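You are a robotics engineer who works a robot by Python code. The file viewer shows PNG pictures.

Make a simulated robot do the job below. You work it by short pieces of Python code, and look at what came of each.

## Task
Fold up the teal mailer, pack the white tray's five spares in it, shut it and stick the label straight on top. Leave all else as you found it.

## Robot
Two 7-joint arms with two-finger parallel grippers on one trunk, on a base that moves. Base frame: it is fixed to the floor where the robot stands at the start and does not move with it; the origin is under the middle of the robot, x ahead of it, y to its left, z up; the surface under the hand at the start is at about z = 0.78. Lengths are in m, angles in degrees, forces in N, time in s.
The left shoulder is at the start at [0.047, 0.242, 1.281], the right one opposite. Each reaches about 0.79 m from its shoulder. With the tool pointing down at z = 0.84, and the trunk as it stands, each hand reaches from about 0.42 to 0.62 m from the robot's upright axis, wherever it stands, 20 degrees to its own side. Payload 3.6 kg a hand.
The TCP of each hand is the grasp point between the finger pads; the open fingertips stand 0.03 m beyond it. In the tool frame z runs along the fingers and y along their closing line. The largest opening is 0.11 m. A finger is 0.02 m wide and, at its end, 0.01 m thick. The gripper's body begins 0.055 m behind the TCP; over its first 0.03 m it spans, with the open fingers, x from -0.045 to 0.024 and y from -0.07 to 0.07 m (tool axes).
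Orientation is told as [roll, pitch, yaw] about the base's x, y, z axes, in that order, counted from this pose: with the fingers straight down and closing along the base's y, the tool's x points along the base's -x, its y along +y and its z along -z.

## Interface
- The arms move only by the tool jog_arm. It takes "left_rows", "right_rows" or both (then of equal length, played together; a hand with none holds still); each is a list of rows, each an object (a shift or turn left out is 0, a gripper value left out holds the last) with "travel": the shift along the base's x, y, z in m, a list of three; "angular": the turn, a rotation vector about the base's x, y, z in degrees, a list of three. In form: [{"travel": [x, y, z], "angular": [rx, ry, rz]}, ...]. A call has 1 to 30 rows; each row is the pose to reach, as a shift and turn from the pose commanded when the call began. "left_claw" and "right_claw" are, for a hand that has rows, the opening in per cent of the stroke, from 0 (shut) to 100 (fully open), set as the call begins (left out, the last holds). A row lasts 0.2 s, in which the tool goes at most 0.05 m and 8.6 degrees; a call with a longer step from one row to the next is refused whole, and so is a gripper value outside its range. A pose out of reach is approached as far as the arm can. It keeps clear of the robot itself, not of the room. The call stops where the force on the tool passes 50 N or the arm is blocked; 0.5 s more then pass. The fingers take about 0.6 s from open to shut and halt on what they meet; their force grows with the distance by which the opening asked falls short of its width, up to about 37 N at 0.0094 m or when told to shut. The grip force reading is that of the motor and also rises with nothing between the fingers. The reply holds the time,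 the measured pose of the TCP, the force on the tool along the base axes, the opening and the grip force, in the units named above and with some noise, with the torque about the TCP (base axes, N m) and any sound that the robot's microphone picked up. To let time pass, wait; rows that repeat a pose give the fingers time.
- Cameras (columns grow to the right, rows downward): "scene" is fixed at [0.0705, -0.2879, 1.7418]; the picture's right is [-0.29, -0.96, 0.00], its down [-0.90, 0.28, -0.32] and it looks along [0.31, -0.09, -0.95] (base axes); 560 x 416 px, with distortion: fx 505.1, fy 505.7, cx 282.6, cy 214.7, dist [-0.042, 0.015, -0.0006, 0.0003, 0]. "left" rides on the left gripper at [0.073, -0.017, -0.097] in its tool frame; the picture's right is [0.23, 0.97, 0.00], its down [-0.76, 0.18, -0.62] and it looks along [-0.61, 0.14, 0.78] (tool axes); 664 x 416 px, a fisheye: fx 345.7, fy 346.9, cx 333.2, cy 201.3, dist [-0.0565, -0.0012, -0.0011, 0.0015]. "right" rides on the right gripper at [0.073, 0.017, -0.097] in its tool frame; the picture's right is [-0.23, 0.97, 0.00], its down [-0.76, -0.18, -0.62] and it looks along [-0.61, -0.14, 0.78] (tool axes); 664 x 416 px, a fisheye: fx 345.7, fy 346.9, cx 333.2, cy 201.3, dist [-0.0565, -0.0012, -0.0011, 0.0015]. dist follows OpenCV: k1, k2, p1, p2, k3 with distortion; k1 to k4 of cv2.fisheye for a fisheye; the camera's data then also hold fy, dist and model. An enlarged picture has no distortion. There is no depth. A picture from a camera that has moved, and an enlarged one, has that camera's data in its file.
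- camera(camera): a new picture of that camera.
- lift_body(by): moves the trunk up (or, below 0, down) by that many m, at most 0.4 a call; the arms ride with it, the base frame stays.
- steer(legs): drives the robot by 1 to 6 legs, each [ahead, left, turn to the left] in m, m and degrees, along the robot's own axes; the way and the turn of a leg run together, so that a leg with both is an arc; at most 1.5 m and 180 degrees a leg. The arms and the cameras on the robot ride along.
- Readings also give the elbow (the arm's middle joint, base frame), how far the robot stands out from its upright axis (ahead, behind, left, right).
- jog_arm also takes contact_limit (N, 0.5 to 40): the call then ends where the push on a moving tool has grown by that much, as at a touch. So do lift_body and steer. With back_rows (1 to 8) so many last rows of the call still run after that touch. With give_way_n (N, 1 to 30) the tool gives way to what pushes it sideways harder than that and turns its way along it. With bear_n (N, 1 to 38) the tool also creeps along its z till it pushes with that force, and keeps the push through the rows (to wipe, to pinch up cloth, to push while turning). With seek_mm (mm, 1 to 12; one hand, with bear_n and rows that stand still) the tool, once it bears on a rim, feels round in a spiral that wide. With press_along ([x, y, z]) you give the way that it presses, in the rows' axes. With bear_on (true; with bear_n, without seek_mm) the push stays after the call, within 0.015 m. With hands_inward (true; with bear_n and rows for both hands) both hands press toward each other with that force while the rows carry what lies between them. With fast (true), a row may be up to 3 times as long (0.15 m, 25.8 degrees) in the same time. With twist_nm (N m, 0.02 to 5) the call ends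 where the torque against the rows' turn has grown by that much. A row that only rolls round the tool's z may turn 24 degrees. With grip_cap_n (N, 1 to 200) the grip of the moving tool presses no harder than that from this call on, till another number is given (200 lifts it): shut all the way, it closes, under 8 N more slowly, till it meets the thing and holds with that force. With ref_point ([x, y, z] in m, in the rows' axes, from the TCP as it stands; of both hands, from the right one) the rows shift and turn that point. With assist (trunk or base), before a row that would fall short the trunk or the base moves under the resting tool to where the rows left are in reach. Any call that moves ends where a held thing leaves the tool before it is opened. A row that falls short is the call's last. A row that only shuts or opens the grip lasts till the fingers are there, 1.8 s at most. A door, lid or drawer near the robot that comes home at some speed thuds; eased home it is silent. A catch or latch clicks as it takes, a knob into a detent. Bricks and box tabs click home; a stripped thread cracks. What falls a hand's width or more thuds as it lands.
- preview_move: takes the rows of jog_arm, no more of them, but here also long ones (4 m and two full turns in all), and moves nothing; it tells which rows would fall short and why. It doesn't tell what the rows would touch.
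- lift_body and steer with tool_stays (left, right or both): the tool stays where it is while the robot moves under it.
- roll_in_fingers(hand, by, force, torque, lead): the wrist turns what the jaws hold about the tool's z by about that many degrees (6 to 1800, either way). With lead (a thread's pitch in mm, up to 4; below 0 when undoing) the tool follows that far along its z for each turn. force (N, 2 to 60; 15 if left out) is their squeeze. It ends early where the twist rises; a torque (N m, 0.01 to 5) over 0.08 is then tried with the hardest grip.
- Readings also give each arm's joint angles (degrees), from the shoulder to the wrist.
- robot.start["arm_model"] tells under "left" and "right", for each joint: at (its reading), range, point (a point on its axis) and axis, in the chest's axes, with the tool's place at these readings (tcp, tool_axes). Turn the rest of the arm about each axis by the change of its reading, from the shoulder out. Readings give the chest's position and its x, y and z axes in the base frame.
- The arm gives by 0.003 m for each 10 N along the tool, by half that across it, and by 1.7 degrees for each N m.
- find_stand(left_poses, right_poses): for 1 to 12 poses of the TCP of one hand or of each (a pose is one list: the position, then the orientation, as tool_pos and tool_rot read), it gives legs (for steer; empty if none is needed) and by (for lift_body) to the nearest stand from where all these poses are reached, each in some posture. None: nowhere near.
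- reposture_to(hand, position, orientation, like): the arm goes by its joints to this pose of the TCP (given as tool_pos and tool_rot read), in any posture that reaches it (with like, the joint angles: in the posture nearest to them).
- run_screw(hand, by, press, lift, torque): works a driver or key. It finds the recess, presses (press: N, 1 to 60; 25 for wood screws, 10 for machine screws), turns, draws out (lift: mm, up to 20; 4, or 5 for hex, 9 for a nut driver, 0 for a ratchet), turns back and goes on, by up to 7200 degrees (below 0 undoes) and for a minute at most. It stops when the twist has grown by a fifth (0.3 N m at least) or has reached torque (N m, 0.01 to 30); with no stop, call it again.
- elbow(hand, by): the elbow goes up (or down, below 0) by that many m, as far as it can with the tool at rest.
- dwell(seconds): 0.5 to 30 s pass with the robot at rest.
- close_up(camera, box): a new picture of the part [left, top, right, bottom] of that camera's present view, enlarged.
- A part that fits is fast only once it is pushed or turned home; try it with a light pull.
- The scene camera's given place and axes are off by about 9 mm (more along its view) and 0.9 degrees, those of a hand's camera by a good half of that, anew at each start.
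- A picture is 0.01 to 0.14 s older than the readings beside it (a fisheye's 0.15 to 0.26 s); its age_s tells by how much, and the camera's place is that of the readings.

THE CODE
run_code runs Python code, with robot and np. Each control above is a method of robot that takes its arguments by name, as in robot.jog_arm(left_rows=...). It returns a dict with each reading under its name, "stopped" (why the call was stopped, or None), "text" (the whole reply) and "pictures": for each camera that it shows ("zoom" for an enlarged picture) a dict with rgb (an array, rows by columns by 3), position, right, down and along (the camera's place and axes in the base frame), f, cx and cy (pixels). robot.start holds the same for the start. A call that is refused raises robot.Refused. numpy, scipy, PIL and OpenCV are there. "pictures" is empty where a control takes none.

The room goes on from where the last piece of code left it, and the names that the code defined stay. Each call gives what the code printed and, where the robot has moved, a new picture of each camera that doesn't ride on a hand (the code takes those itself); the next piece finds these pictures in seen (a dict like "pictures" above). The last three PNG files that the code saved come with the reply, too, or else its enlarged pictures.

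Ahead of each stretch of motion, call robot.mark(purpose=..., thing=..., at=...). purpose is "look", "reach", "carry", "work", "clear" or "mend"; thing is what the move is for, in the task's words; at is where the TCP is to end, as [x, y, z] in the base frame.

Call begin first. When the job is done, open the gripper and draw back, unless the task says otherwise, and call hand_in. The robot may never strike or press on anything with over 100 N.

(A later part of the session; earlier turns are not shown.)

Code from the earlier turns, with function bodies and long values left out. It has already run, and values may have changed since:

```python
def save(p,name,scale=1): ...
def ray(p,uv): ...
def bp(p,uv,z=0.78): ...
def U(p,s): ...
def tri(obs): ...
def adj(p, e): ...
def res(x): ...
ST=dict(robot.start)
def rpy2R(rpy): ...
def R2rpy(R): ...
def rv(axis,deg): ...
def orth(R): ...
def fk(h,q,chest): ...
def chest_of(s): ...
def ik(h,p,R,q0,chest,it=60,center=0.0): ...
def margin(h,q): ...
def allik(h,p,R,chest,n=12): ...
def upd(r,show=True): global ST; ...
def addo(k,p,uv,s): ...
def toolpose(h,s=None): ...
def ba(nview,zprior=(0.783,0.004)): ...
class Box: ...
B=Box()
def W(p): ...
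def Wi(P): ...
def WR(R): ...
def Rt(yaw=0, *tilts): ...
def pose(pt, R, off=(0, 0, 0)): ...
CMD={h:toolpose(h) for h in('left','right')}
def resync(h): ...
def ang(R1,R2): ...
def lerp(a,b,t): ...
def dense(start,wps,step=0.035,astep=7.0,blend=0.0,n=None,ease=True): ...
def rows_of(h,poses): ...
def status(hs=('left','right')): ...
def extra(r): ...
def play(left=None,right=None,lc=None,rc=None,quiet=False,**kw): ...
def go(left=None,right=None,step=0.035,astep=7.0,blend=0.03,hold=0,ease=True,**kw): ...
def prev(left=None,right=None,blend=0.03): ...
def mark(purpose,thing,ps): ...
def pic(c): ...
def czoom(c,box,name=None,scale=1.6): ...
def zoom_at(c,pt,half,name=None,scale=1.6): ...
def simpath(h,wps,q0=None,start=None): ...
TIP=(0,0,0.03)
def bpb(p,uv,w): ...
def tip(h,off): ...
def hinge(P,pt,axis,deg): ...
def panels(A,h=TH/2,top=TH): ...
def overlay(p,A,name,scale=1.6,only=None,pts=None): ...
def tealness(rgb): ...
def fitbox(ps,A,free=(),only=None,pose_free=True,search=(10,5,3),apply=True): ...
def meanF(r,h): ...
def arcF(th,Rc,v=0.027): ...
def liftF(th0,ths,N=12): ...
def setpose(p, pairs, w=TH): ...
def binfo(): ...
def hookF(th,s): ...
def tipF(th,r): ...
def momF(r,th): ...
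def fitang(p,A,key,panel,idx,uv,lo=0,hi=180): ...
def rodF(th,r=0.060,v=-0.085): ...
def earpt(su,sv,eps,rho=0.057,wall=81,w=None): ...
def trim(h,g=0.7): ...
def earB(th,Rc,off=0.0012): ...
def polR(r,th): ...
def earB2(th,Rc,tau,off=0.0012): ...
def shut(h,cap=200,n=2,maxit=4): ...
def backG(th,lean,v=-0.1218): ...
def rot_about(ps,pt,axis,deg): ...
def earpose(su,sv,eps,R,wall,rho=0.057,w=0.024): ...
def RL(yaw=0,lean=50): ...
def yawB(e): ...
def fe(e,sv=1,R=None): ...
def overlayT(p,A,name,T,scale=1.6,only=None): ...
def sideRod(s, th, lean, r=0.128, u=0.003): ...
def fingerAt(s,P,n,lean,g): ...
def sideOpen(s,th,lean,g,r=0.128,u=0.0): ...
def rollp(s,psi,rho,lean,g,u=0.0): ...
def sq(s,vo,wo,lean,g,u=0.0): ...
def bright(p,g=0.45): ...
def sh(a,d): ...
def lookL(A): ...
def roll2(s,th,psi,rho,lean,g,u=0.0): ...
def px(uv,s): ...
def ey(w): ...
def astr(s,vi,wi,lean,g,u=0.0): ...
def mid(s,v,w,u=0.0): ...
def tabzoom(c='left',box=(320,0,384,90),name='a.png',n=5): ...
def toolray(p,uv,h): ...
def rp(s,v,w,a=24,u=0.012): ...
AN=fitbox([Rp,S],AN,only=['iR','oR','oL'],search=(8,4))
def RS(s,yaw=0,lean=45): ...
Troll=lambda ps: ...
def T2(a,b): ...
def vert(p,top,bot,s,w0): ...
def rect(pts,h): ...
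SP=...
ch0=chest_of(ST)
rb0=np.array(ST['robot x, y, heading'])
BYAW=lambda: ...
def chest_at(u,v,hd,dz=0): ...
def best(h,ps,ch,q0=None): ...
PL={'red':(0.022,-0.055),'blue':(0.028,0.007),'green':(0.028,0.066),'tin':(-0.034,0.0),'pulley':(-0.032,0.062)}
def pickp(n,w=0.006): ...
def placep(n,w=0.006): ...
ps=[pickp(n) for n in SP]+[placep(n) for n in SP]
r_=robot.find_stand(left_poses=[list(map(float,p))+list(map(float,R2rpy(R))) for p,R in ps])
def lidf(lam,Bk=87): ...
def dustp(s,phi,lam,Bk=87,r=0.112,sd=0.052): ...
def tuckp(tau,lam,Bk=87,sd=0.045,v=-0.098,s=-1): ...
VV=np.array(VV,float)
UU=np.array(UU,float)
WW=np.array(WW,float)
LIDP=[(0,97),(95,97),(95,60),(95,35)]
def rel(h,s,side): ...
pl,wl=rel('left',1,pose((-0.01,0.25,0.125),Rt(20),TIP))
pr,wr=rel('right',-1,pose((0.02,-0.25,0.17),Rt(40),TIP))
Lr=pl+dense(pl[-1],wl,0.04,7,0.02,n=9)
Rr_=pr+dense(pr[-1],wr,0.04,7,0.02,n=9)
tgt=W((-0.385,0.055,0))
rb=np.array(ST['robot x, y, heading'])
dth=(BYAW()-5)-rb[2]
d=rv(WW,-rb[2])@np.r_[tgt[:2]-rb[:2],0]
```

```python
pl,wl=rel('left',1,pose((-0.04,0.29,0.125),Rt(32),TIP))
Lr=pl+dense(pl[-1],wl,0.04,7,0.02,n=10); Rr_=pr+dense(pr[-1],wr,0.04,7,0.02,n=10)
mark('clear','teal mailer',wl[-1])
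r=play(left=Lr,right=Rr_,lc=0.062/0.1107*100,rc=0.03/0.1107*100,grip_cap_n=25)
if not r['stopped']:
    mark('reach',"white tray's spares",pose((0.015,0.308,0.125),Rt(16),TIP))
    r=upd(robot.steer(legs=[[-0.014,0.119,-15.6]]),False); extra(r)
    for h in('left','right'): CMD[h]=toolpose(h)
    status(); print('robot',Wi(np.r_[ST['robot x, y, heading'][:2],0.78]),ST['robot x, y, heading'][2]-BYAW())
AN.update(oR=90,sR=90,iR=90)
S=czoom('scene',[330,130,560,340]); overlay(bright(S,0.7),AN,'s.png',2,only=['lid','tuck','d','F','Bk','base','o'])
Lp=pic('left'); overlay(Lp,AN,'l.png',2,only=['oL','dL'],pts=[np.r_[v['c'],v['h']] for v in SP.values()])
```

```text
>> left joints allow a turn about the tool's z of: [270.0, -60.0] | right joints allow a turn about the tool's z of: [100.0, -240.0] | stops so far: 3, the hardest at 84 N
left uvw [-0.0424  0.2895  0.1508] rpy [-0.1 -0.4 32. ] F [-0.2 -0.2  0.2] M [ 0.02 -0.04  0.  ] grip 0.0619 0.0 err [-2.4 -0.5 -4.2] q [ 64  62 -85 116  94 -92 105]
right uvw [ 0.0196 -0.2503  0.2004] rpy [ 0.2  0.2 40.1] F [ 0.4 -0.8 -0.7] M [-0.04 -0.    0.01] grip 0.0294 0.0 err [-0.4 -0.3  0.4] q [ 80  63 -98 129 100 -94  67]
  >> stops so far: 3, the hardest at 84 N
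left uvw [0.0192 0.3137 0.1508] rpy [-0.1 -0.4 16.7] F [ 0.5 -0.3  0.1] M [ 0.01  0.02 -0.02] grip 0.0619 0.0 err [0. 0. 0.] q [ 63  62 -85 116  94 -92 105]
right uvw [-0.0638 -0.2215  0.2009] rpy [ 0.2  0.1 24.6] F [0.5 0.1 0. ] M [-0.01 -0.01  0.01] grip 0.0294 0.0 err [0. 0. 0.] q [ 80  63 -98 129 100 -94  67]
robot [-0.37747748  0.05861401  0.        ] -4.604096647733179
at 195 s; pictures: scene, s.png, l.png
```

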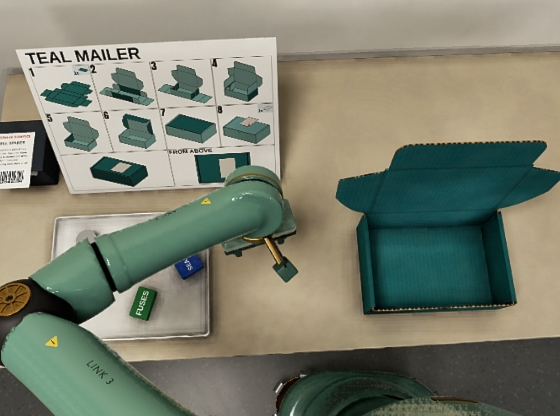

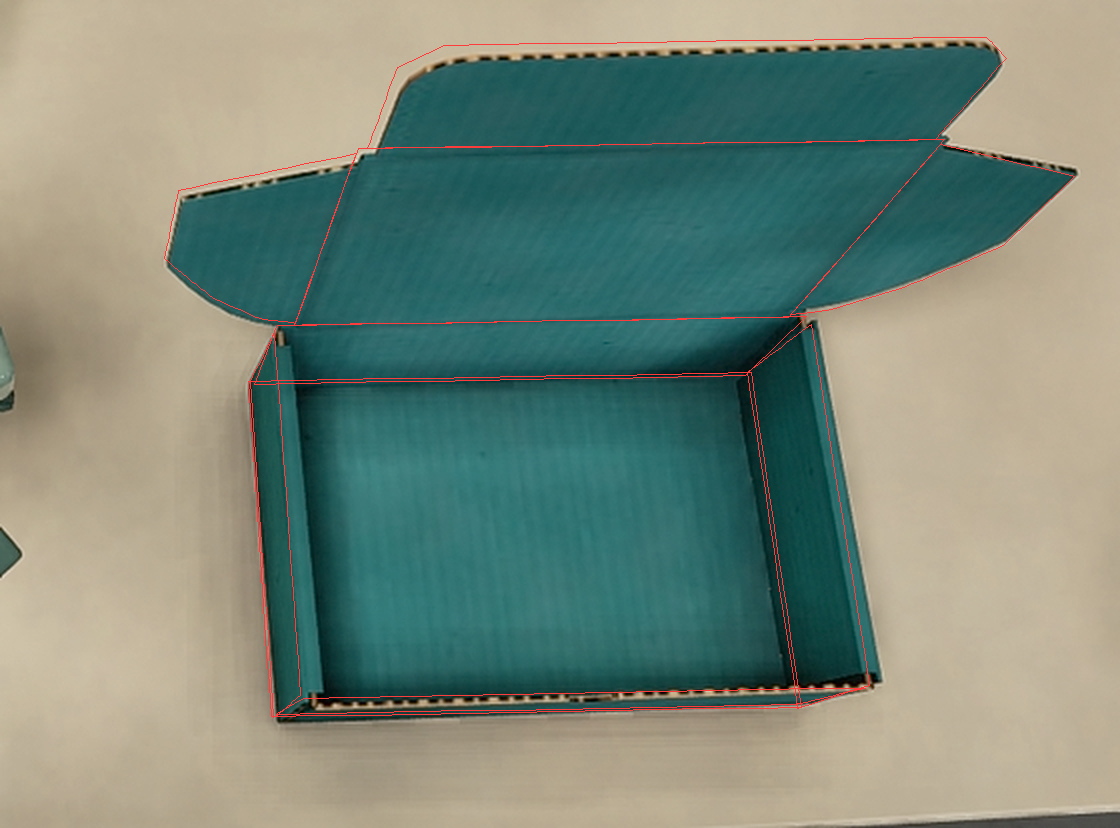

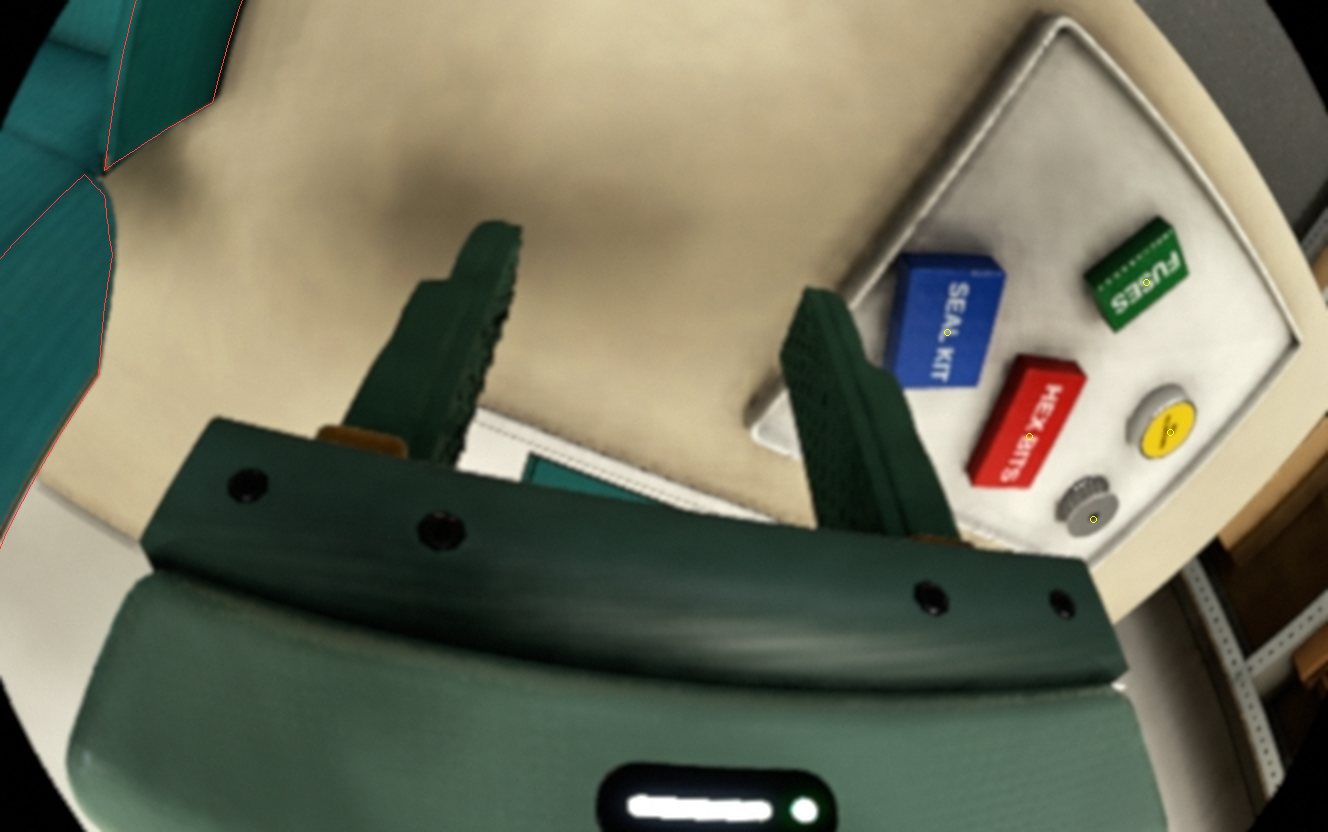

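```python
B.o=B.o+B.R@np.array([-0.0012,0,0]); B.R=B.R@rv(WW,0.53)
for k,v in SP.items(): v['c']=Wi(v['world'])[:2]; v['yaw']=None if v['wyaw'] is None else v['wyaw']-BYAW()
SP['tin']['yaw']=15; SP['pulley']['yaw']=20
SP['tin']['c']+=np.array([-0.001,-0.001]); SP['pulley']['c']+=np.array([-0.001,-0.001])
PL={'red':(0.022,-0.055),'blue':(0.024,0.007),'green':(0.024,0.066),'tin':(-0.036,0.0),'pulley':(-0.034,0.063)}
def up(ps,w): q=Wi(ps[0]+ps[1]@np.array(TIP)); return sh(ps,(0,0,w-q[2]))
def pct(g): return g/0.1107*100
def carry_wps(n):
    a=pickp(n); b=placep(n); m=lerp(a,b,0.6); yw=SP[n]['yaw']*0.35
    return [up(a,0.06),pose((min(SP[n]['c'][0],0.02),0.25,0.112),Rt(yw),TIP),pose((0.6*PL[n][0],max(PL[n][1],0.0)+0.01,0.112),Rt(0),TIP),up(b,0.06),up(b,0.012),up(b,0.0058)]
q=None; st=CMD['left']
for n in ['red','blue','green','tin','pulley']:
    q=simpath('left',[up(pickp(n),0.08),pickp(n)],q,st); q=simpath('left',carry_wps(n),q,pickp(n)); st=up(placep(n),0.11)
    q=simpath('left',[st],q,placep(n))
prev(left=[up(pickp('red'),0.05),pickp('red')]+carry_wps('red'))
```

```text
left end q [ 38.  67. -66.  75.  95. -67.  55.] worst err 0.0000 min margin 29 elbow [-0.19  0.57  0.39]
left end q [ 54.  -9. -85.  55.  78. -92. 100.] worst err 0.0000 min margin 14 elbow [-0.08  0.2   0.31]
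left end q [  65.   -4.  -85.   74.   94. -107.  116.] worst err 0.0000 min margin 15 elbow [-0.04  0.23  0.35]
left end q [ 38.  66. -70.  91.  85. -70.  83.] worst err 0.0000 min margin 22 elbow [-0.19  0.57  0.38]
left end q [ 54.   4. -86.  71.  79. -94. 103.] worst err 0.0000 min margin 27 elbow [-0.07  0.27  0.3 ]
left end q [  65.    8.  -86.   87.   95. -107.  118.] worst err 0.0000 min margin 27 elbow [-0.03  0.29  0.35]
left end q [ 27.  81. -71.  97.  84. -52.  25.] worst err 0.0000 min margin 22 elbow [-0.24  0.6   0.44]
left end q [ 52.  14. -85.  82.  79. -95. 103.] worst err 0.0000 min margin 15 elbow [-0.07  0.33  0.3 ]
left end q [  65.   19.  -86.   97.   95. -106.  117.] worst err 0.0000 min margin 38 elbow [-0.03  0.35  0.36]
left end q [ 28.  75. -62.  68. 105. -59.  26.] worst err 0.0000 min margin 28 elbow [-0.23  0.59  0.41]
left end q [ 51.   5. -89.  82.  77. -98. 115.] worst err 0.0000 min margin 23 elbow [-0.08  0.28  0.29]
left end q [  65.    8.  -91.   97.   95. -108.  130.] worst err 0.0000 min margin 29 elbow [-0.04  0.29  0.35]
left end q [ 38.  58. -51.  43. 101. -74.  24.] worst err 0.0000 min margin 27 elbow [-0.17  0.54  0.36]
left end q [ 49.  17. -88.  93.  76. -98. 114.] worst err 0.0000 min margin 29 elbow [-0.08  0.34  0.29]
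left end q [  64.   19.  -90.  108.   94. -108.  129.] worst err 0.0000 min margin 36 elbow [-0.04  0.35  0.35]
preview: every row is in reach
at 195 s; pictures: scene
```

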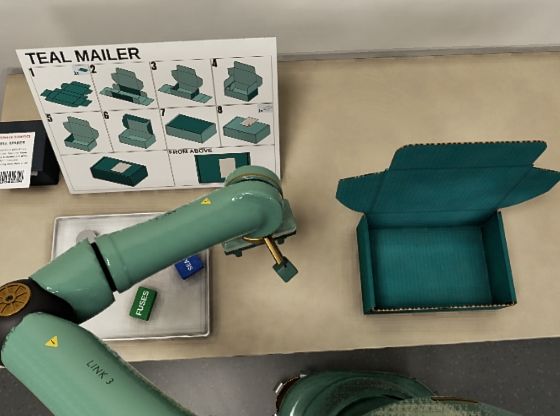

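```python
NAME={'red':'HEX BITS box','blue':'SEAL KIT box','green':'FUSES box','tin':'M6 SCREWS tin','pulley':'pulley'}
def grab(n):
    r=play(left=[CMD['left']],lc=0,grip_cap_n=25,quiet=True)
    for i in range(4):
        if ST['left_grasp_force']>15: break
        r=play(left=[CMD['left']],quiet=True)
    status(['left']); return abs(ST['left_grip_width']-SP[n]['Wd'])<0.006
n='red'; mark('reach','spare: '+NAME[n],pickp(n))
r=go(left=[up(pickp(n),0.06),up(pickp(n),0.02),pickp(n)],step=0.04,blend=0.03)
if not r['stopped']: print(grab(n))
Lp=pic('left'); save(Lp,'l.png',1.6)
```

```text
>> left joints allow a turn about the tool's z of: [220.0, -120.0] | stops so far: 3, the hardest at 84 N
left uvw [0.045  0.5443 0.0372] rpy [ 0.  -0.2 24. ] F [ 0.7  0.8 -0.2] M [ 0.    0.03 -0.03] grip 0.0619 0.0 err [-2.8 -0.2  1.2] q [ 48  69 -81  76  98 -62  54]
  >> left joints allow a turn about the tool's z of: [220.0, -120.0] | stops so far: 3, the hardest at 84 N
left uvw [0.0466 0.5441 0.0383] rpy [ 0.1 -0.2 24. ] F [0.7 0.2 0. ] M [-0.01 -0.01 -0.02] grip 0.0411 21.7 err [-1.3 -0.4  2.3] q [ 48  69 -81  76  98 -62  54]
True
at 198 s; pictures: scene, l.png
```

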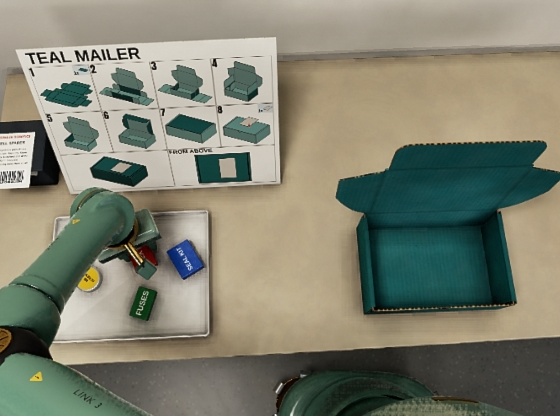

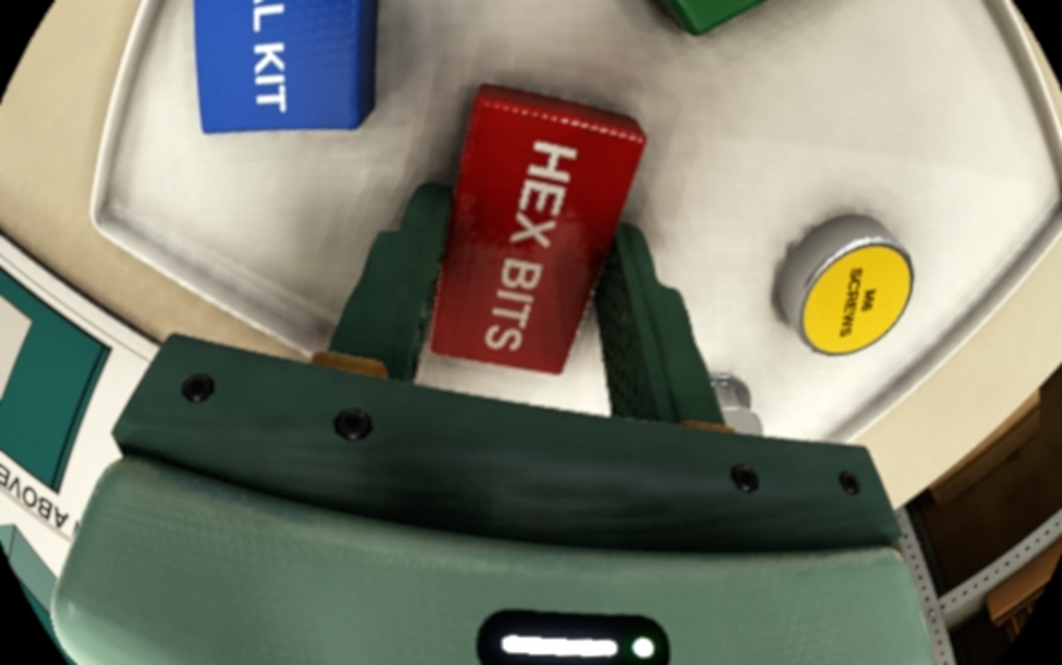

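```python
def deliver(n):
    wg=tip('left',TIP)[2]; trim('left',0.5)
    wps=carry_wps(n)[:-2]+[up(placep(n),wg+0.007)]
    mark('carry','spare: '+NAME[n],placep(n))
    r=go(left=wps,step=0.045,blend=0.03,quiet=True)
    if r['stopped']: status(['left']); return False
    r=play(left=[up(placep(n),w) for w in (wg+0.002,wg-0.002,wg-0.005)],contact_limit=3)
    print('grasp w',round(wg,4),'now',tip('left',TIP).round(4)); return True
deliver('red')
Lp=pic('left'); save(bright(Lp),'l.png',1.6)
```

```text
>> left joints allow a turn about the tool's z of: [270.0, -70.0] | stops so far: 3, the hardest at 84 N
  >> left joints allow a turn about the tool's z of: [270.0, -70.0] | stops so far: 3, the hardest at 84 N | stopped in row 3 (left hand): the force on the tool changed by as much as was asked; the commanded pose now lies on the row's line, as far along as the tool got
STOPPED stopped in row 3 (left hand): the force on the tool changed by as much as was asked; the commanded pose now lies on the row's line, as far along as the tool got
left uvw [ 0.0246 -0.055   0.0379] rpy [-0.1  0.2  0.2] F [ 0.4  0.  -0.5] M [-0.01 -0.    0.01] grip 0.0411 21.4 err [0. 0. 0.] q [ 58  -8 -91  56  83 -88 101]
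grasp w 0.0083 now [ 0.0245 -0.0551  0.0079]
at 204 s; pictures: scene, l.png
```

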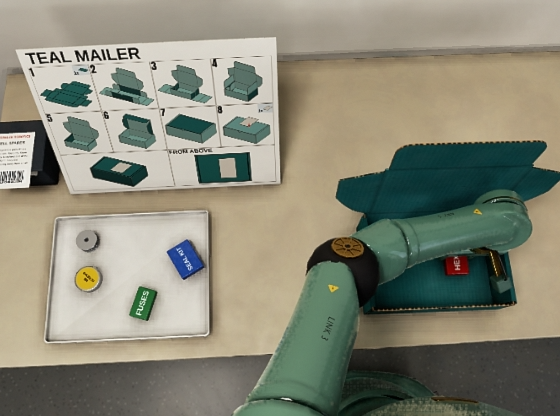

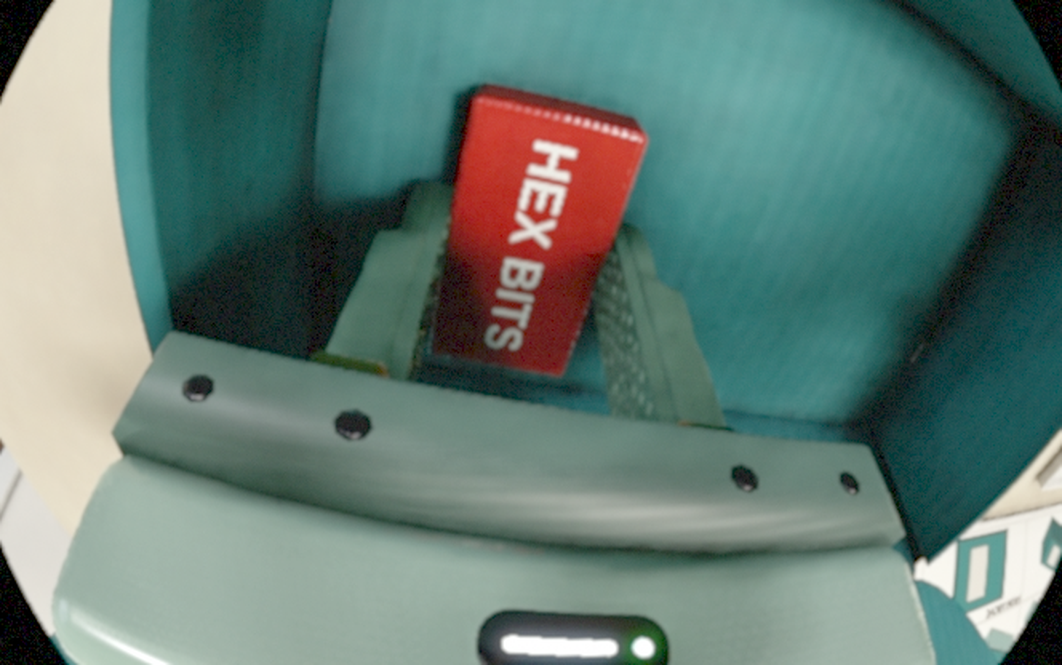

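```python
def fetch(n,g_rel,g_pick=None):
    c=CMD['left']; q=Wi(c[0]); pre=[c,sh(c,(0,0,0.003))]
    wp=[up(c,0.065),pose((0.6*q[0],max(q[1],0.0)+0.01,0.11),Rt(0),TIP),pose((min(SP[n]['c'][0],0.02),0.25,0.108),Rt(SP[n]['yaw']*0.4),TIP),up(pickp(n),0.06),up(pickp(n),0.02),up(pickp(n),0.005)]
    rows=pre+dense(pre[-1],wp,0.045,7,0.03)
    mark('reach','spare: '+NAME[n],pickp(n))
    if g_pick is None: r=play(left=rows,lc=pct(g_rel))
    else:
        k=5; r=play(left=rows[:k],lc=pct(g_rel),quiet=True)
        if not r['stopped']: r=play(left=rows[k:],lc=pct(g_pick))
    return not r['stopped']
ok=fetch('blue',0.062) and grab('blue')
Lp=pic('left'); save(Lp,'l0.png',1.2)
if ok: deliver('blue')
Lp=pic('left'); save(bright(Lp),'l.png',1.2)
```

```text
>> left joints allow a turn about the tool's z of: [250.0, -80.0] | stops so far: 3, the hardest at 84 N
left uvw [0.0244 0.4564 0.0335] rpy [ 0.1  0.  30.9] F [ 0.8 -0.2  1.4] M [-0.05 -0.01  0.02] grip 0.0613 0.2 err [-2.7 -0.4 -1.5] q [ 48  68 -83  92  86 -64  83]
  >> left joints allow a turn about the tool's z of: [250.0, -80.0] | stops so far: 3, the hardest at 84 N
left uvw [0.0247 0.4563 0.0336] rpy [ 0.   0.  30.9] F [0.2 0.3 1.4] M [-0.   -0.02 -0.02] grip 0.0449 22.2 err [-2.5 -0.4 -1.4] q [ 48  68 -83  92  86 -64  83]
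  >> left joints allow a turn about the tool's z of: [270.0, -70.0] | stops so far: 3, the hardest at 84 N
  >> left joints allow a turn about the tool's z of: [270.0, -70.0] | stops so far: 3, the hardest at 84 N | stopped in row 3 (left hand): the force on the tool changed by as much as was asked; the commanded pose now lies on the row's line, as far along as the tool got
STOPPED stopped in row 3 (left hand): the force on the tool changed by as much as was asked; the commanded pose now lies on the row's line, as far along as the tool got
left uvw [0.0235 0.0069 0.0318] rpy [ 0.1  0.  -0. ] F [-0.2  0.6  2.2] M [-0.05  0.03  0.02] grip 0.0449 21.9 err [0. 0. 0.] q [ 57   4 -91  72  82 -90 104]
grasp w 0.0036 now [0.0235 0.0069 0.0018]
at 214 s; pictures: scene, l0.png, l.png
```

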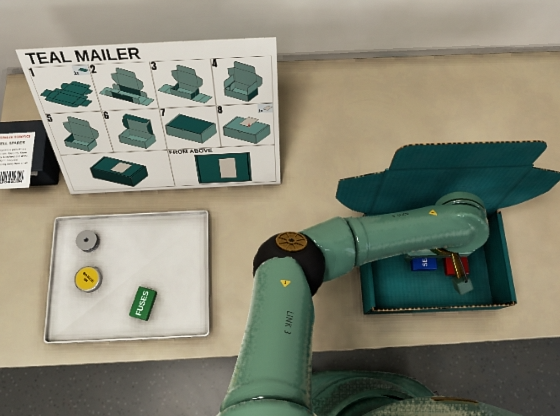

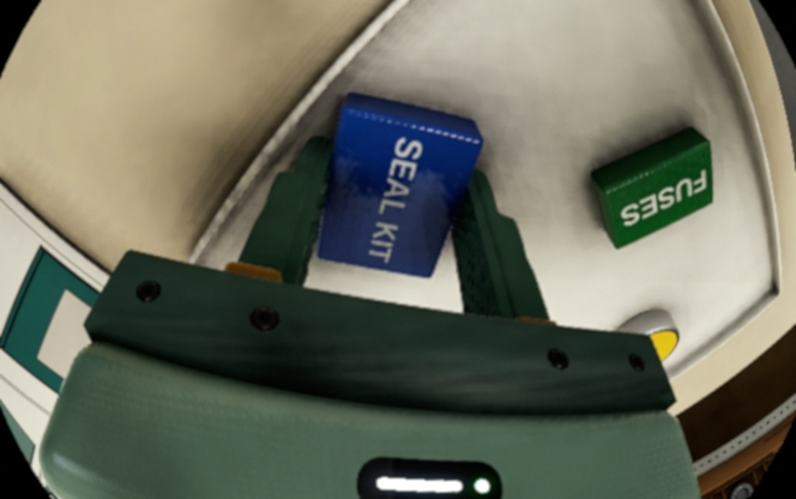

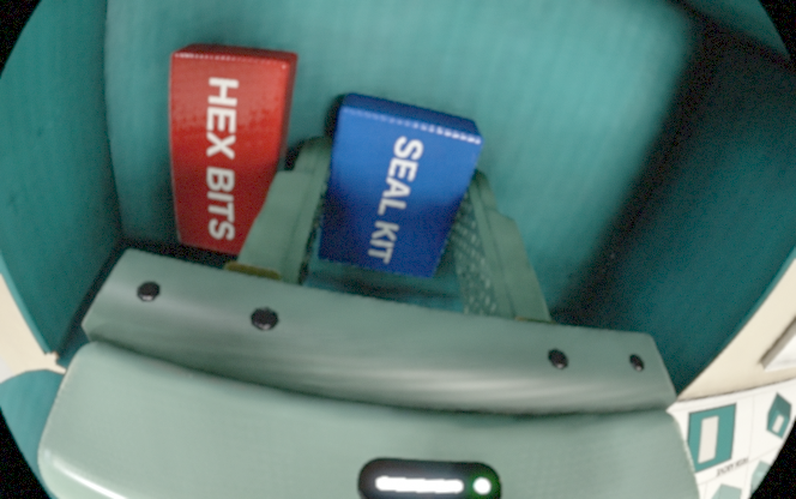

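```python
def fetch(n,g_rel,g_pick=None,wp_=0.0085):
    c=CMD['left']; q=Wi(c[0]); pre=[c,sh(c,(0,0,0.003))]
    wp=[up(c,0.065),pose((0.6*q[0],max(q[1],0.0)+0.01,0.11),Rt(0),TIP),pose((min(SP[n]['c'][0],0.02),0.25,0.108),Rt(SP[n]['yaw']*0.4),TIP),up(pickp(n),0.06),up(pickp(n),0.022),up(pickp(n),wp_)]
    rows=pre+dense(pre[-1],wp,0.045,7,0.03)
    mark('reach','spare: '+NAME[n],pickp(n))
    if g_pick is None: r=play(left=rows,lc=pct(g_rel))
    else:
        k=5; r=play(left=rows[:k],lc=pct(g_rel),quiet=True)
        if not r['stopped']: r=play(left=rows[k:],lc=pct(g_pick))
    return not r['stopped']
mark('clear','spare: SEAL KIT box',up(CMD['left'],0.11))
play(left=[sh(CMD['left'],(0,0,0.0028))])
ok=fetch('green',0.053) and grab('green')
Lp=pic('left'); save(Lp,'l0.png',1.2)
if ok: deliver('green')
Lp=pic('left'); save(bright(Lp),'l.png',1.2)
```

```text
>> left joints allow a turn about the tool's z of: [270.0, -70.0] | stops so far: 3, the hardest at 84 N
left uvw [0.0235 0.0063 0.0359] rpy [ 0.  0. -0.] F [-0.4  0.1 -1.6] M [ 0.03 -0.   -0.01] grip 0.0449 21.5 err [-0.  -0.6  1.3] q [ 57   4 -91  72  82 -91 105]
  >> left joints allow a turn about the tool's z of: [190.0, -140.0] | stops so far: 3, the hardest at 84 N
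left uvw [-0.0515  0.5347  0.0391] rpy [ -0.2   0.  -16.4] F [-0.1 -0.1  0.1] M [-0.02 -0.01  0.01] grip 0.0529 0.0 err [2.9 3.1 0.6] q [ 45  82 -90  98  86 -50  25]
  >> left joints allow a turn about the tool's z of: [190.0, -140.0] | stops so far: 3, the hardest at 84 N
left uvw [-0.0531  0.5343  0.0397] rpy [ -0.1   0.1 -16.4] F [0.3 0.1 1.3] M [0.01 0.02 0.01] grip 0.0331 21.8 err [1.3 2.7 1.2] q [ 45  82 -90  98  86 -50  25]
  >> left joints allow a turn about the tool's z of: [280.0, -70.0] | stops so far: 3, the hardest at 84 N
  >> left joints allow a turn about the tool's z of: [270.0, -70.0] | stops so far: 3, the hardest at 84 N | stopped in row 3 (left hand): the force on the tool changed by as much as was asked; the commanded pose now lies on the row's line, as far along as the tool got
STOPPED stopped in row 3 (left hand): the force on the tool changed by as much as was asked; the commanded pose now lies on the row's line, as far along as the tool got
left uvw [0.0238 0.0643 0.0384] rpy [-0.1 -0.  -0.1] F [0.3 0.5 0.9] M [0.02 0.03 0.01] grip 0.0331 21.7 err [0. 0. 0.] q [ 56  15 -90  83  81 -92 105]
grasp w 0.0097 now [0.0238 0.0643 0.0084]
at 225 s; pictures: scene, l0.png, l.png
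```

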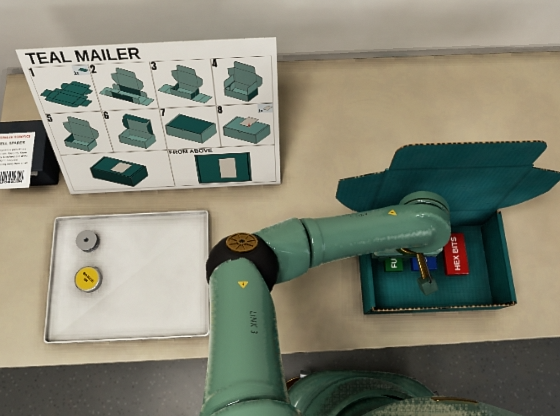

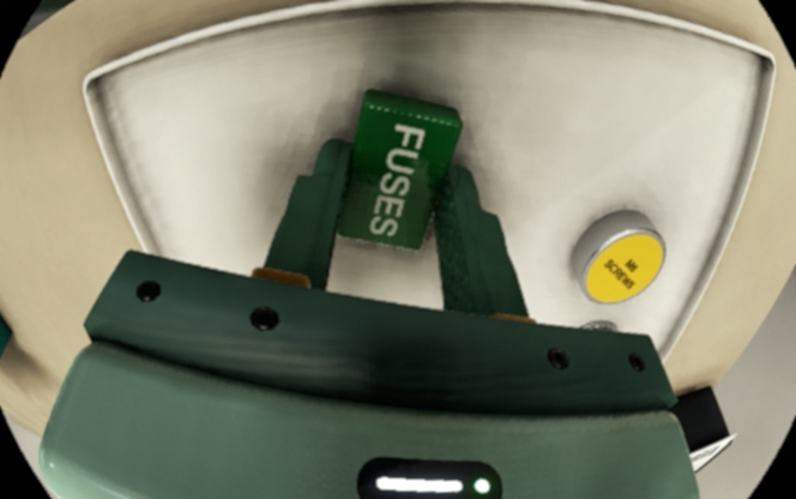

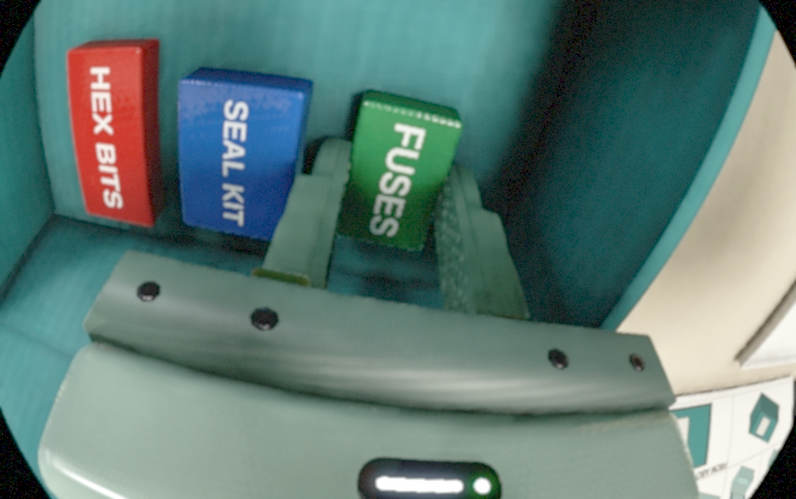

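```python
ok=fetch('tin',0.042,0.066,0.008) and grab('tin')
Lp=pic('left'); overlay(Lp,AN,'l0.png',1.2,only=['zz'],pts=[np.r_[SP[k]['c'],SP[k]['h']] for k in('tin','pulley')])
if ok: deliver('tin')
Lp=pic('left'); save(bright(Lp),'l.png',1.2)
```

```text
>> left joints allow a turn about the tool's z of: [290.0, -50.0] | stops so far: 3, the hardest at 84 N
  >> left joints allow a turn about the tool's z of: [190.0, -150.0] | stops so far: 3, the hardest at 84 N
left uvw [-0.0101  0.6387  0.0375] rpy [ 0.2 -0.3 14.9] F [-0.8 -0.1  0.3] M [0.02 0.01 0.01] grip 0.0662 0.1 err [-2.4  1.2 -0.5] q [ 42  77 -82  70 110 -53  24]
  >> left joints allow a turn about the tool's z of: [190.0, -150.0] | stops so far: 3, the hardest at 84 N
left uvw [-0.0102  0.6384  0.0377] rpy [ 0.1 -0.3 14.9] F [-0.2  0.6  0. ] M [ 0.03  0.02 -0.03] grip 0.0464 17.9 err [-2.5  0.9 -0.3] q [ 42  77 -82  70 109 -53  24]
  >> left joints allow a turn about the tool's z of: [290.0, -50.0] | stops so far: 3, the hardest at 84 N
  >> left joints allow a turn about the tool's z of: [290.0, -70.0] | stops so far: 3, the hardest at 84 N | stopped in row 3 (left hand): the force on the tool changed by as much as was asked; the commanded pose now lies on the row's line, as far along as the tool got
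STOPPED stopped in row 3 (left hand): the force on the tool changed by as much as was asked; the commanded pose now lies on the row's line, as far along as the tool got
left uvw [-0.0365  0.0009  0.035 ] rpy [-0.1  0.   0.3] F [-1.1 -0.6 -0.4] M [0.01 0.01 0.03] grip 0.0464 21.2 err [0. 0. 0.] q [ 55   6 -94  84  80 -94 118]
grasp w 0.0077 now [-0.0365  0.0009  0.005 ]
at 236 s; pictures: scene, l0.png, l.png
```

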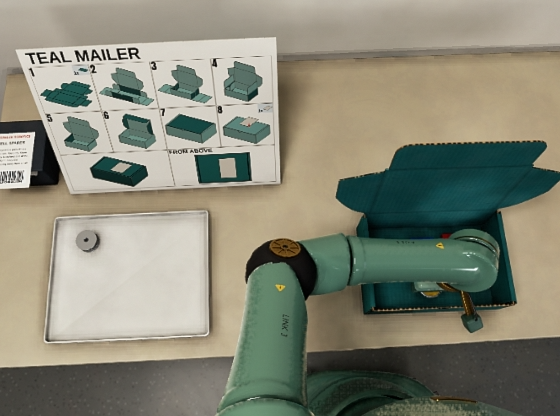

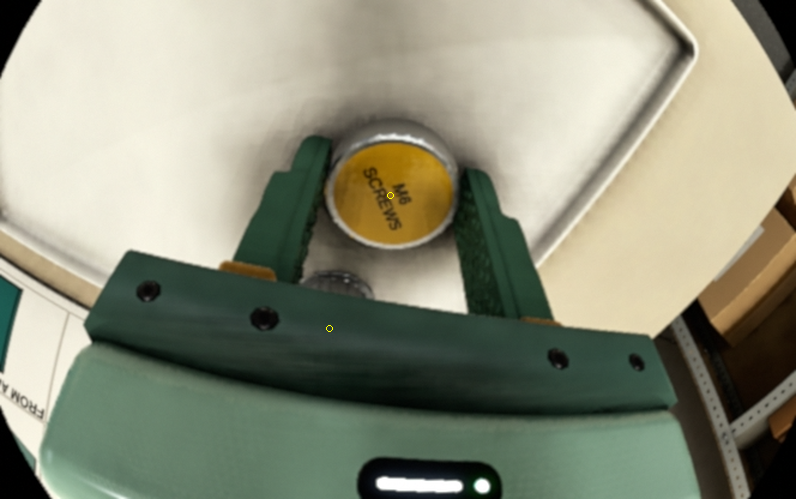

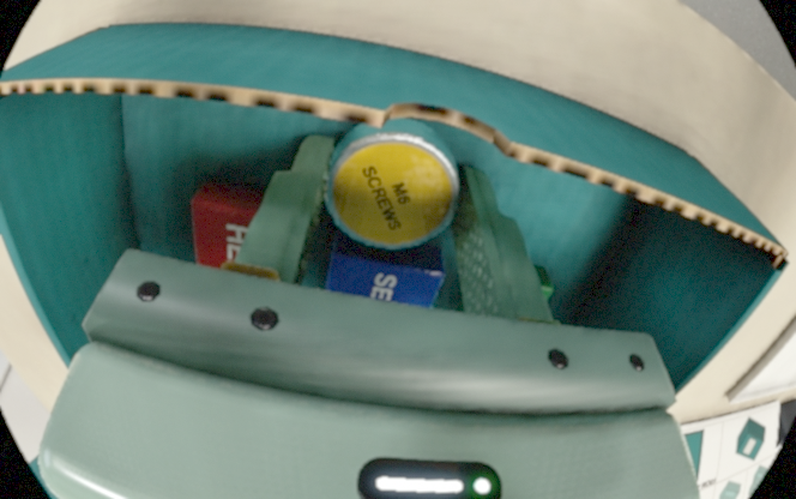

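```python
ok=fetch('pulley',0.060,None,0.007) and grab('pulley')
Lp=pic('left'); overlay(Lp,AN,'l0.png',1.2,only=['zz'],pts=[np.r_[SP[k]['c'],SP[k]['h']] for k in('pulley',)])
if ok: deliver('pulley')
Lp=pic('left'); save(bright(Lp),'l.png',1.2)
```

```text
>> left joints allow a turn about the tool's z of: [190.0, -150.0] | stops so far: 3, the hardest at 84 N
left uvw [0.0646 0.6456 0.0396] rpy [ 0.  -0.1 19.9] F [ 0.5  0.4 -0.8] M [ 0.02 -0.02 -0.01] grip 0.0594 0.1 err [-2.4  0.7  2.6] q [ 48  64 -74  47 112 -67  23]
  >> left joints allow a turn about the tool's z of: [190.0, -150.0] | stops so far: 3, the hardest at 84 N
left uvw [0.0653 0.6453 0.0406] rpy [ 0.1  0.  19.9] F [-1.3 -0.2  0.8] M [-0.01  0.01  0.04] grip 0.0376 21.3 err [-1.7  0.4  3.6] q [ 48  63 -74  47 112 -67  23]
  >> left joints allow a turn about the tool's z of: [290.0, -60.0] | stops so far: 3, the hardest at 84 N
  >> left joints allow a turn about the tool's z of: [290.0, -60.0] | stops so far: 3, the hardest at 84 N | stopped in row 3 (left hand): the force on the tool changed by as much as was asked; the commanded pose now lies on the row's line, as far along as the tool got
STOPPED stopped in row 3 (left hand): the force on the tool changed by as much as was asked; the commanded pose now lies on the row's line, as far along as the tool got
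left uvw [-0.0328  0.0631  0.039 ] rpy [-0.1 -0.1 -0. ] F [ 0.4 -0.7 -0.7] M [0.01 0.   0.03] grip 0.0376 20.1 err [0. 0. 0.] q [ 55  17 -93  95  79 -95 116]
grasp w 0.0106 now [-0.0327  0.0631  0.009 ]
at 248 s; pictures: scene, l0.png, l.png
```

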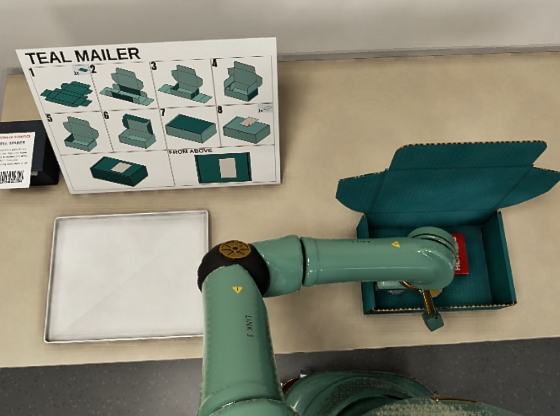

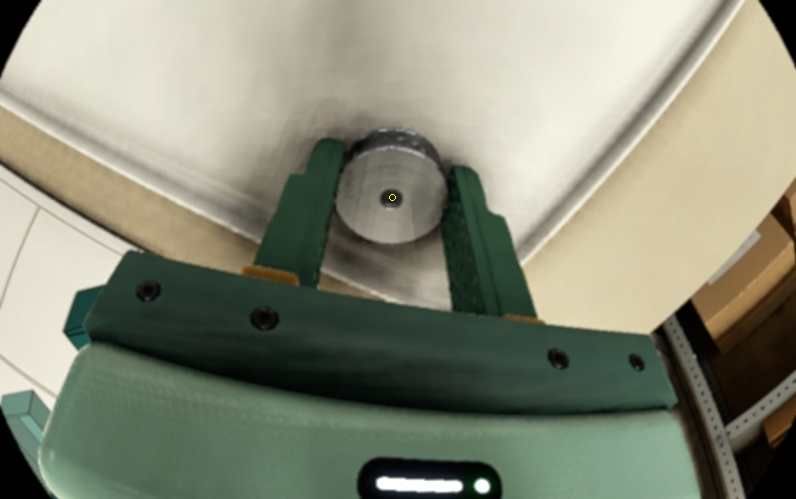

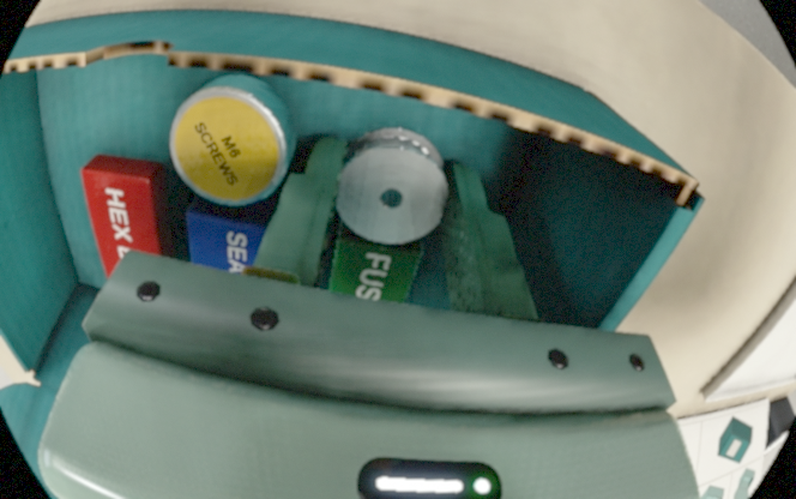

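```python
preL=dustp(1,0,97,86,r=0.152,sd=0.078); preR=dustp(-1,0,97,86,r=0.152,sd=0.078)
c=CMD['left']
wL=[up(c,0.10),pose((0.0,0.2,0.2),Rt(-50),TIP),preL]
wR=[pose((0.04,-0.21,0.22),Rt(65),TIP),preR]
print(Wi(preL[0]+preL[1]@np.array(TIP)),R2rpy(B.R.T@preL[1]).round(1))
def foldpath(s): return [dustp(s,0,97,86)]+[dustp(s,f,l,87) for f,l in((25,96),(50,94),(75,92),(96,90),(96,75),(96,60),(96,47),(96,35))]
for h,s,w in(('left',1,wL),('right',-1,wR)):
    q=simpath(h,w); st=w[-1]
    for p in foldpath(s): q=simpath(h,[p],q,st); st=p
prev(left=wL+foldpath(1),right=wR+foldpath(-1),blend=0)
```

```text
[0.10740236 0.1938     0.2291792 ] [ -7.   0. -90.]
left end q [  86.   36.  -88.   93.  126. -111.    8.] worst err 0.0000 min margin 20 elbow [-0.03  0.43  0.46]
left end q [  82.   32.  -88.   90.  119. -107.    8.] worst err 0.0000 min margin 41 elbow [-0.02  0.41  0.44]
left end q [  83.   34.  -91.   98.  118. -105.   38.] worst err 0.0000 min margin 45 elbow [-0.02  0.42  0.44]
left end q [  84.   33.  -93.  104.  115. -103.   68.] worst err 0.0000 min margin 40 elbow [-0.02  0.42  0.45]
left end q [  85.   31.  -95.  107.  113. -101.   98.] worst err 0.0000 min margin 37 elbow [-0.02  0.41  0.45]
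left end q [ 87.  28. -97. 108. 110. -98. 123.] worst err 0.0000 min margin 36 elbow [-0.01  0.39  0.46]
left end q [  84.   28. -102.  123.   90. -102.  142.] worst err 0.0000 min margin 21 elbow [-0.01  0.39  0.44]
left end q [  67.   26. -100.  130.   72. -125.  159.] worst err 0.0000 min margin 13 elbow [-0.04  0.39  0.36]
left end q [  31.   26.  -83.  129.   35. -132.  139.] worst err 0.0000 min margin 14 elbow [-0.16  0.4   0.24]
left end q [  14.   24.  -77.  122.   -3. -112.  123.] worst err 0.0000 min margin 18 elbow [-0.24  0.4   0.21]
right end q [  86.   36.  -87.   83.  126. -114.  -11.] worst err 0.0000 min margin 16 elbow [-0.1  -0.36  0.46]
right end q [  82.   33.  -87.   83.  120. -109.  -10.] worst err 0.0000 min margin 41 elbow [-0.09 -0.35  0.44]
right end q [  83.   36.  -89.   92.  119. -107.   19.] worst err 0.0000 min margin 44 elbow [-0.1  -0.37  0.44]
right end q [  83.   38.  -91.  100.  116. -104.   49.] worst err 0.0000 min margin 44 elbow [-0.11 -0.37  0.45]
right end q [  84.   37.  -92.  105.  113. -102.   80.] worst err 0.0000 min margin 39 elbow [-0.11 -0.37  0.45]
right end q [  84.   35.  -93.  107.  110. -101.  104.] worst err 0.0000 min margin 37 elbow [-0.1  -0.36  0.45]
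right end q [ 77.  41. -94. 125.  86. -99. 117.] worst err 0.0000 min margin 19 elbow [-0.13 -0.39  0.42]
right end q [  59.   44.  -91.  135.   58. -106.  125.] worst err 0.0000 min margin 9 elbow [-0.17 -0.4   0.36]
right end q [  37.   45.  -83.  135.   27. -104.  120.] worst err 0.0000 min margin 8 elbow [-0.24 -0.39  0.3 ]
right end q [ 20.  44. -78. 129.  -5. -91. 116.] worst err 0.0000 min margin 11 elbow [-0.3  -0.38  0.26]
preview: left hand would fall short: row 28, 29, 30 (row 28: the arm would meet the robot's body; short by 0.01 m and 4.0 degrees; the last pose is in reach with the trunk moved by 0.05 m; with assist the robot looks for a place from which the rows are in reach)
at 248 s; pictures: scene
```

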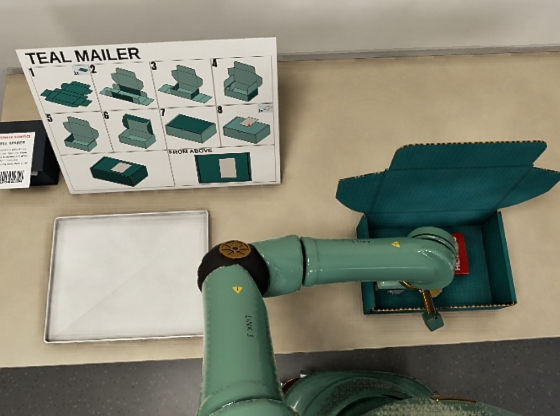

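```python
def as_if(ps,st):
    # pose that, from the present stand, equals ps seen from stand st=(u,v,heading)
    rb=np.array(ST['robot x, y, heading']); p1=W((st[0],st[1],0)); p1[2]=0; Rd=rv(WW,rb[2]-(st[2]+BYAW()))
    return (np.r_[rb[:2],0]+Rd@(ps[0]-p1),Rd@ps[1])
tk=[tuckp(0,35,v=-0.15),tuckp(0,35),tuckp(50,35),tuckp(98,35),tuckp(98,20)]
for st in [(-0.42,0.02,-2),(-0.435,0.01,0),(-0.41,0.0,0)]:
    print(st)
    prev(left=[as_if(p,st) for p in wL+foldpath(1)],right=[as_if(p,st) for p in wR+foldpath(-1)],blend=0)
    prev(right=[as_if(p,st) for p in wR+foldpath(-1)+[dustp(-1,96,35,r=0.16),sh(dustp(-1,96,35,r=0.16),(0,-0.06,0.02))]+tk],blend=0)
```

```text
(-0.42, 0.02, -2)
preview: every row is in reach
preview: every row is in reach
(-0.435, 0.01, 0)
preview: every row is in reach
preview: every row is in reach
(-0.41, 0.0, 0)
preview: every row is in reach
preview: every row is in reach
at 248 s; pictures: scene
```

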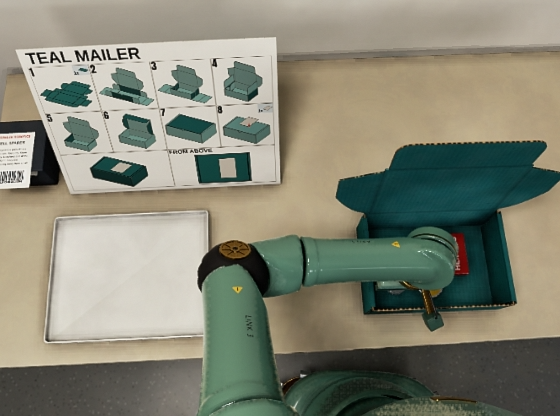

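```python
c=CMD['left']; pre=[c,sh(c,(0,0,0.003))]
wL=[up(c,0.10),pose((0.01,0.2,0.19),Rt(-45),TIP)]
mark('clear','spare: pulley',wL[-1])
r=play(left=pre+dense(pre[-1],wL,0.045,7.5,0.03),lc=pct(0.046),quiet=True)
tgt=W((-0.43,0.015,0)); rb=np.array(ST['robot x, y, heading']); dth=(BYAW()-2)-rb[2]
d=rv(WW,-rb[2])@np.r_[tgt[:2]-rb[:2],0]
mark('reach','teal mailer dust flaps',preL)
r=upd(robot.steer(legs=[[float(d[0]),float(d[1]),float(dth)]]),False); extra(r)
for h in('left','right'): CMD[h]=toolpose(h)
status(); print('robot',Wi(np.r_[ST['robot x, y, heading'][:2],0.78]),ST['robot x, y, heading'][2]-BYAW())
S=czoom('scene',[330,130,560,340]); overlay(bright(S,0.7),AN,'s.png',2,only=['lid','tuck','d','F','Bk','o'])
```

```text
>> left joints allow a turn about the tool's z of: [260.0, -100.0] | stops so far: 3, the hardest at 84 N
  >> stops so far: 3, the hardest at 84 N
left uvw [-0.0503  0.1723  0.2201] rpy [  0.3  -0.1 -42. ] F [-0.3 -1.3 -0.3] M [-0.01 -0.   -0.04] grip 0.0458 0.1 err [0. 0. 0.] q [  72   45  -81  122  109 -112   72]
right uvw [-0.1023 -0.2521  0.2008] rpy [ 0.2  0.1 27.4] F [-0.9 -0.8 -0.8] M [ 0.   -0.04 -0.02] grip 0.0294 0.0 err [0. 0. 0.] q [ 81  63 -98 129 101 -94  67]
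robot [-0.43125267  0.01783646  0.        ] -2.334096647733176
at 252 s; pictures: scene, s.png
```

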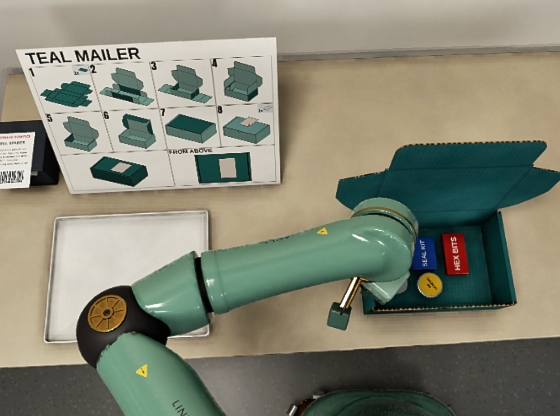

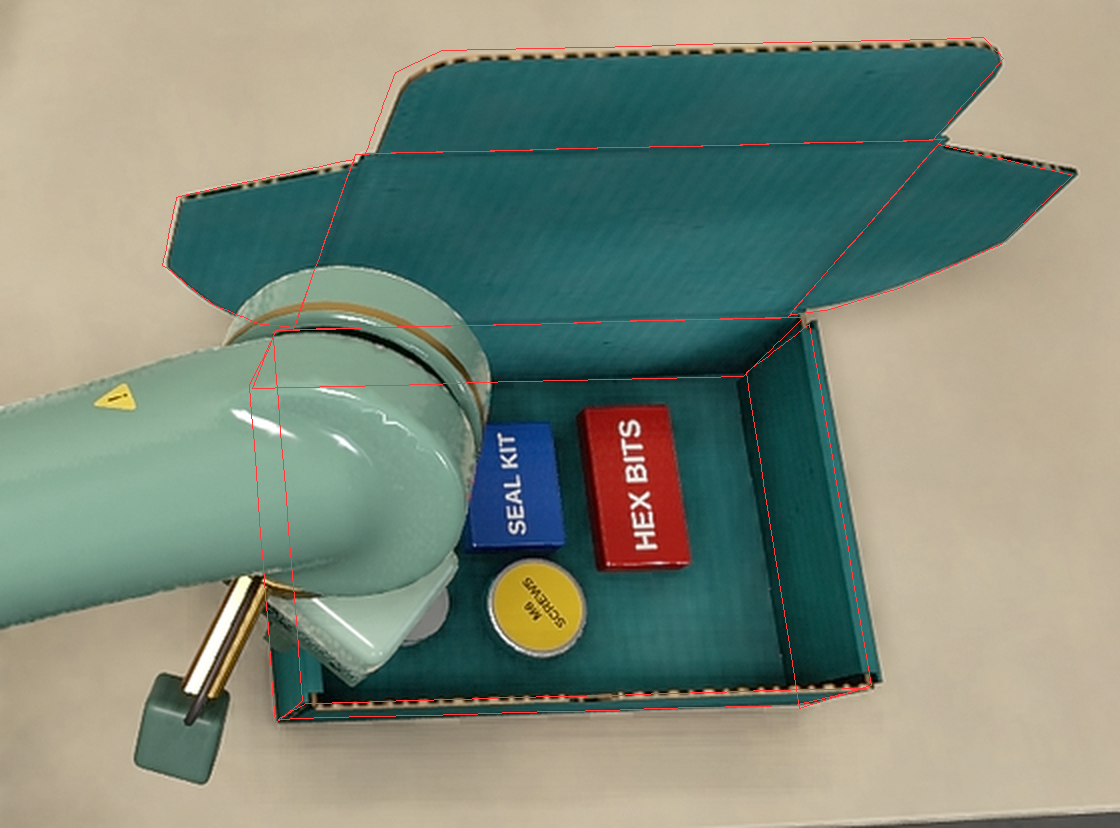

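```python
wL=[pose((0.05,0.2,0.226),Rt(-80,(VV,4)),TIP),preL]; wR=[pose((0.04,-0.21,0.224),Rt(75,(VV,4)),TIP),preR]
r=go(left=wL,right=wR,step=0.04,astep=7.5,blend=0.03,lc=pct(0.036),rc=pct(0.036))
Lp=pic('left'); Rp=pic('right')
overlay(bright(Lp),AN,'l.png',1.8,only=['dL','oL','Bk','lid']); overlay(bright(Rp),AN,'r.png',1.8,only=['dR','oR','Bk','lid'])
```

```text
>> left joints allow a turn about the tool's z of: [190.0, -210.0] | right joints allow a turn about the tool's z of: [210.0, -180.0] | stops so far: 3, the hardest at 84 N
left uvw [0.1097 0.1953 0.2602] rpy [ -7.2  -0.1 -89.9] F [ 0.5 -0.8 -0.6] M [ 0.01  0.   -0.04] grip 0.0354 0.0 err [-1.3  1.5  1.2] q [  78   29  -71   75  123 -127    0]
right uvw [ 0.1105 -0.1939  0.2579] rpy [ 7.2 -0.1 89.8] F [ 0.5 -0.6 -0.6] M [-0.05 -0.01  0.01] grip 0.0355 0.1 err [-0.6 -0.1 -1.1] q [  86   27  -86   69  125 -115  -12]
at 255 s; pictures: scene, l.png, r.png
```

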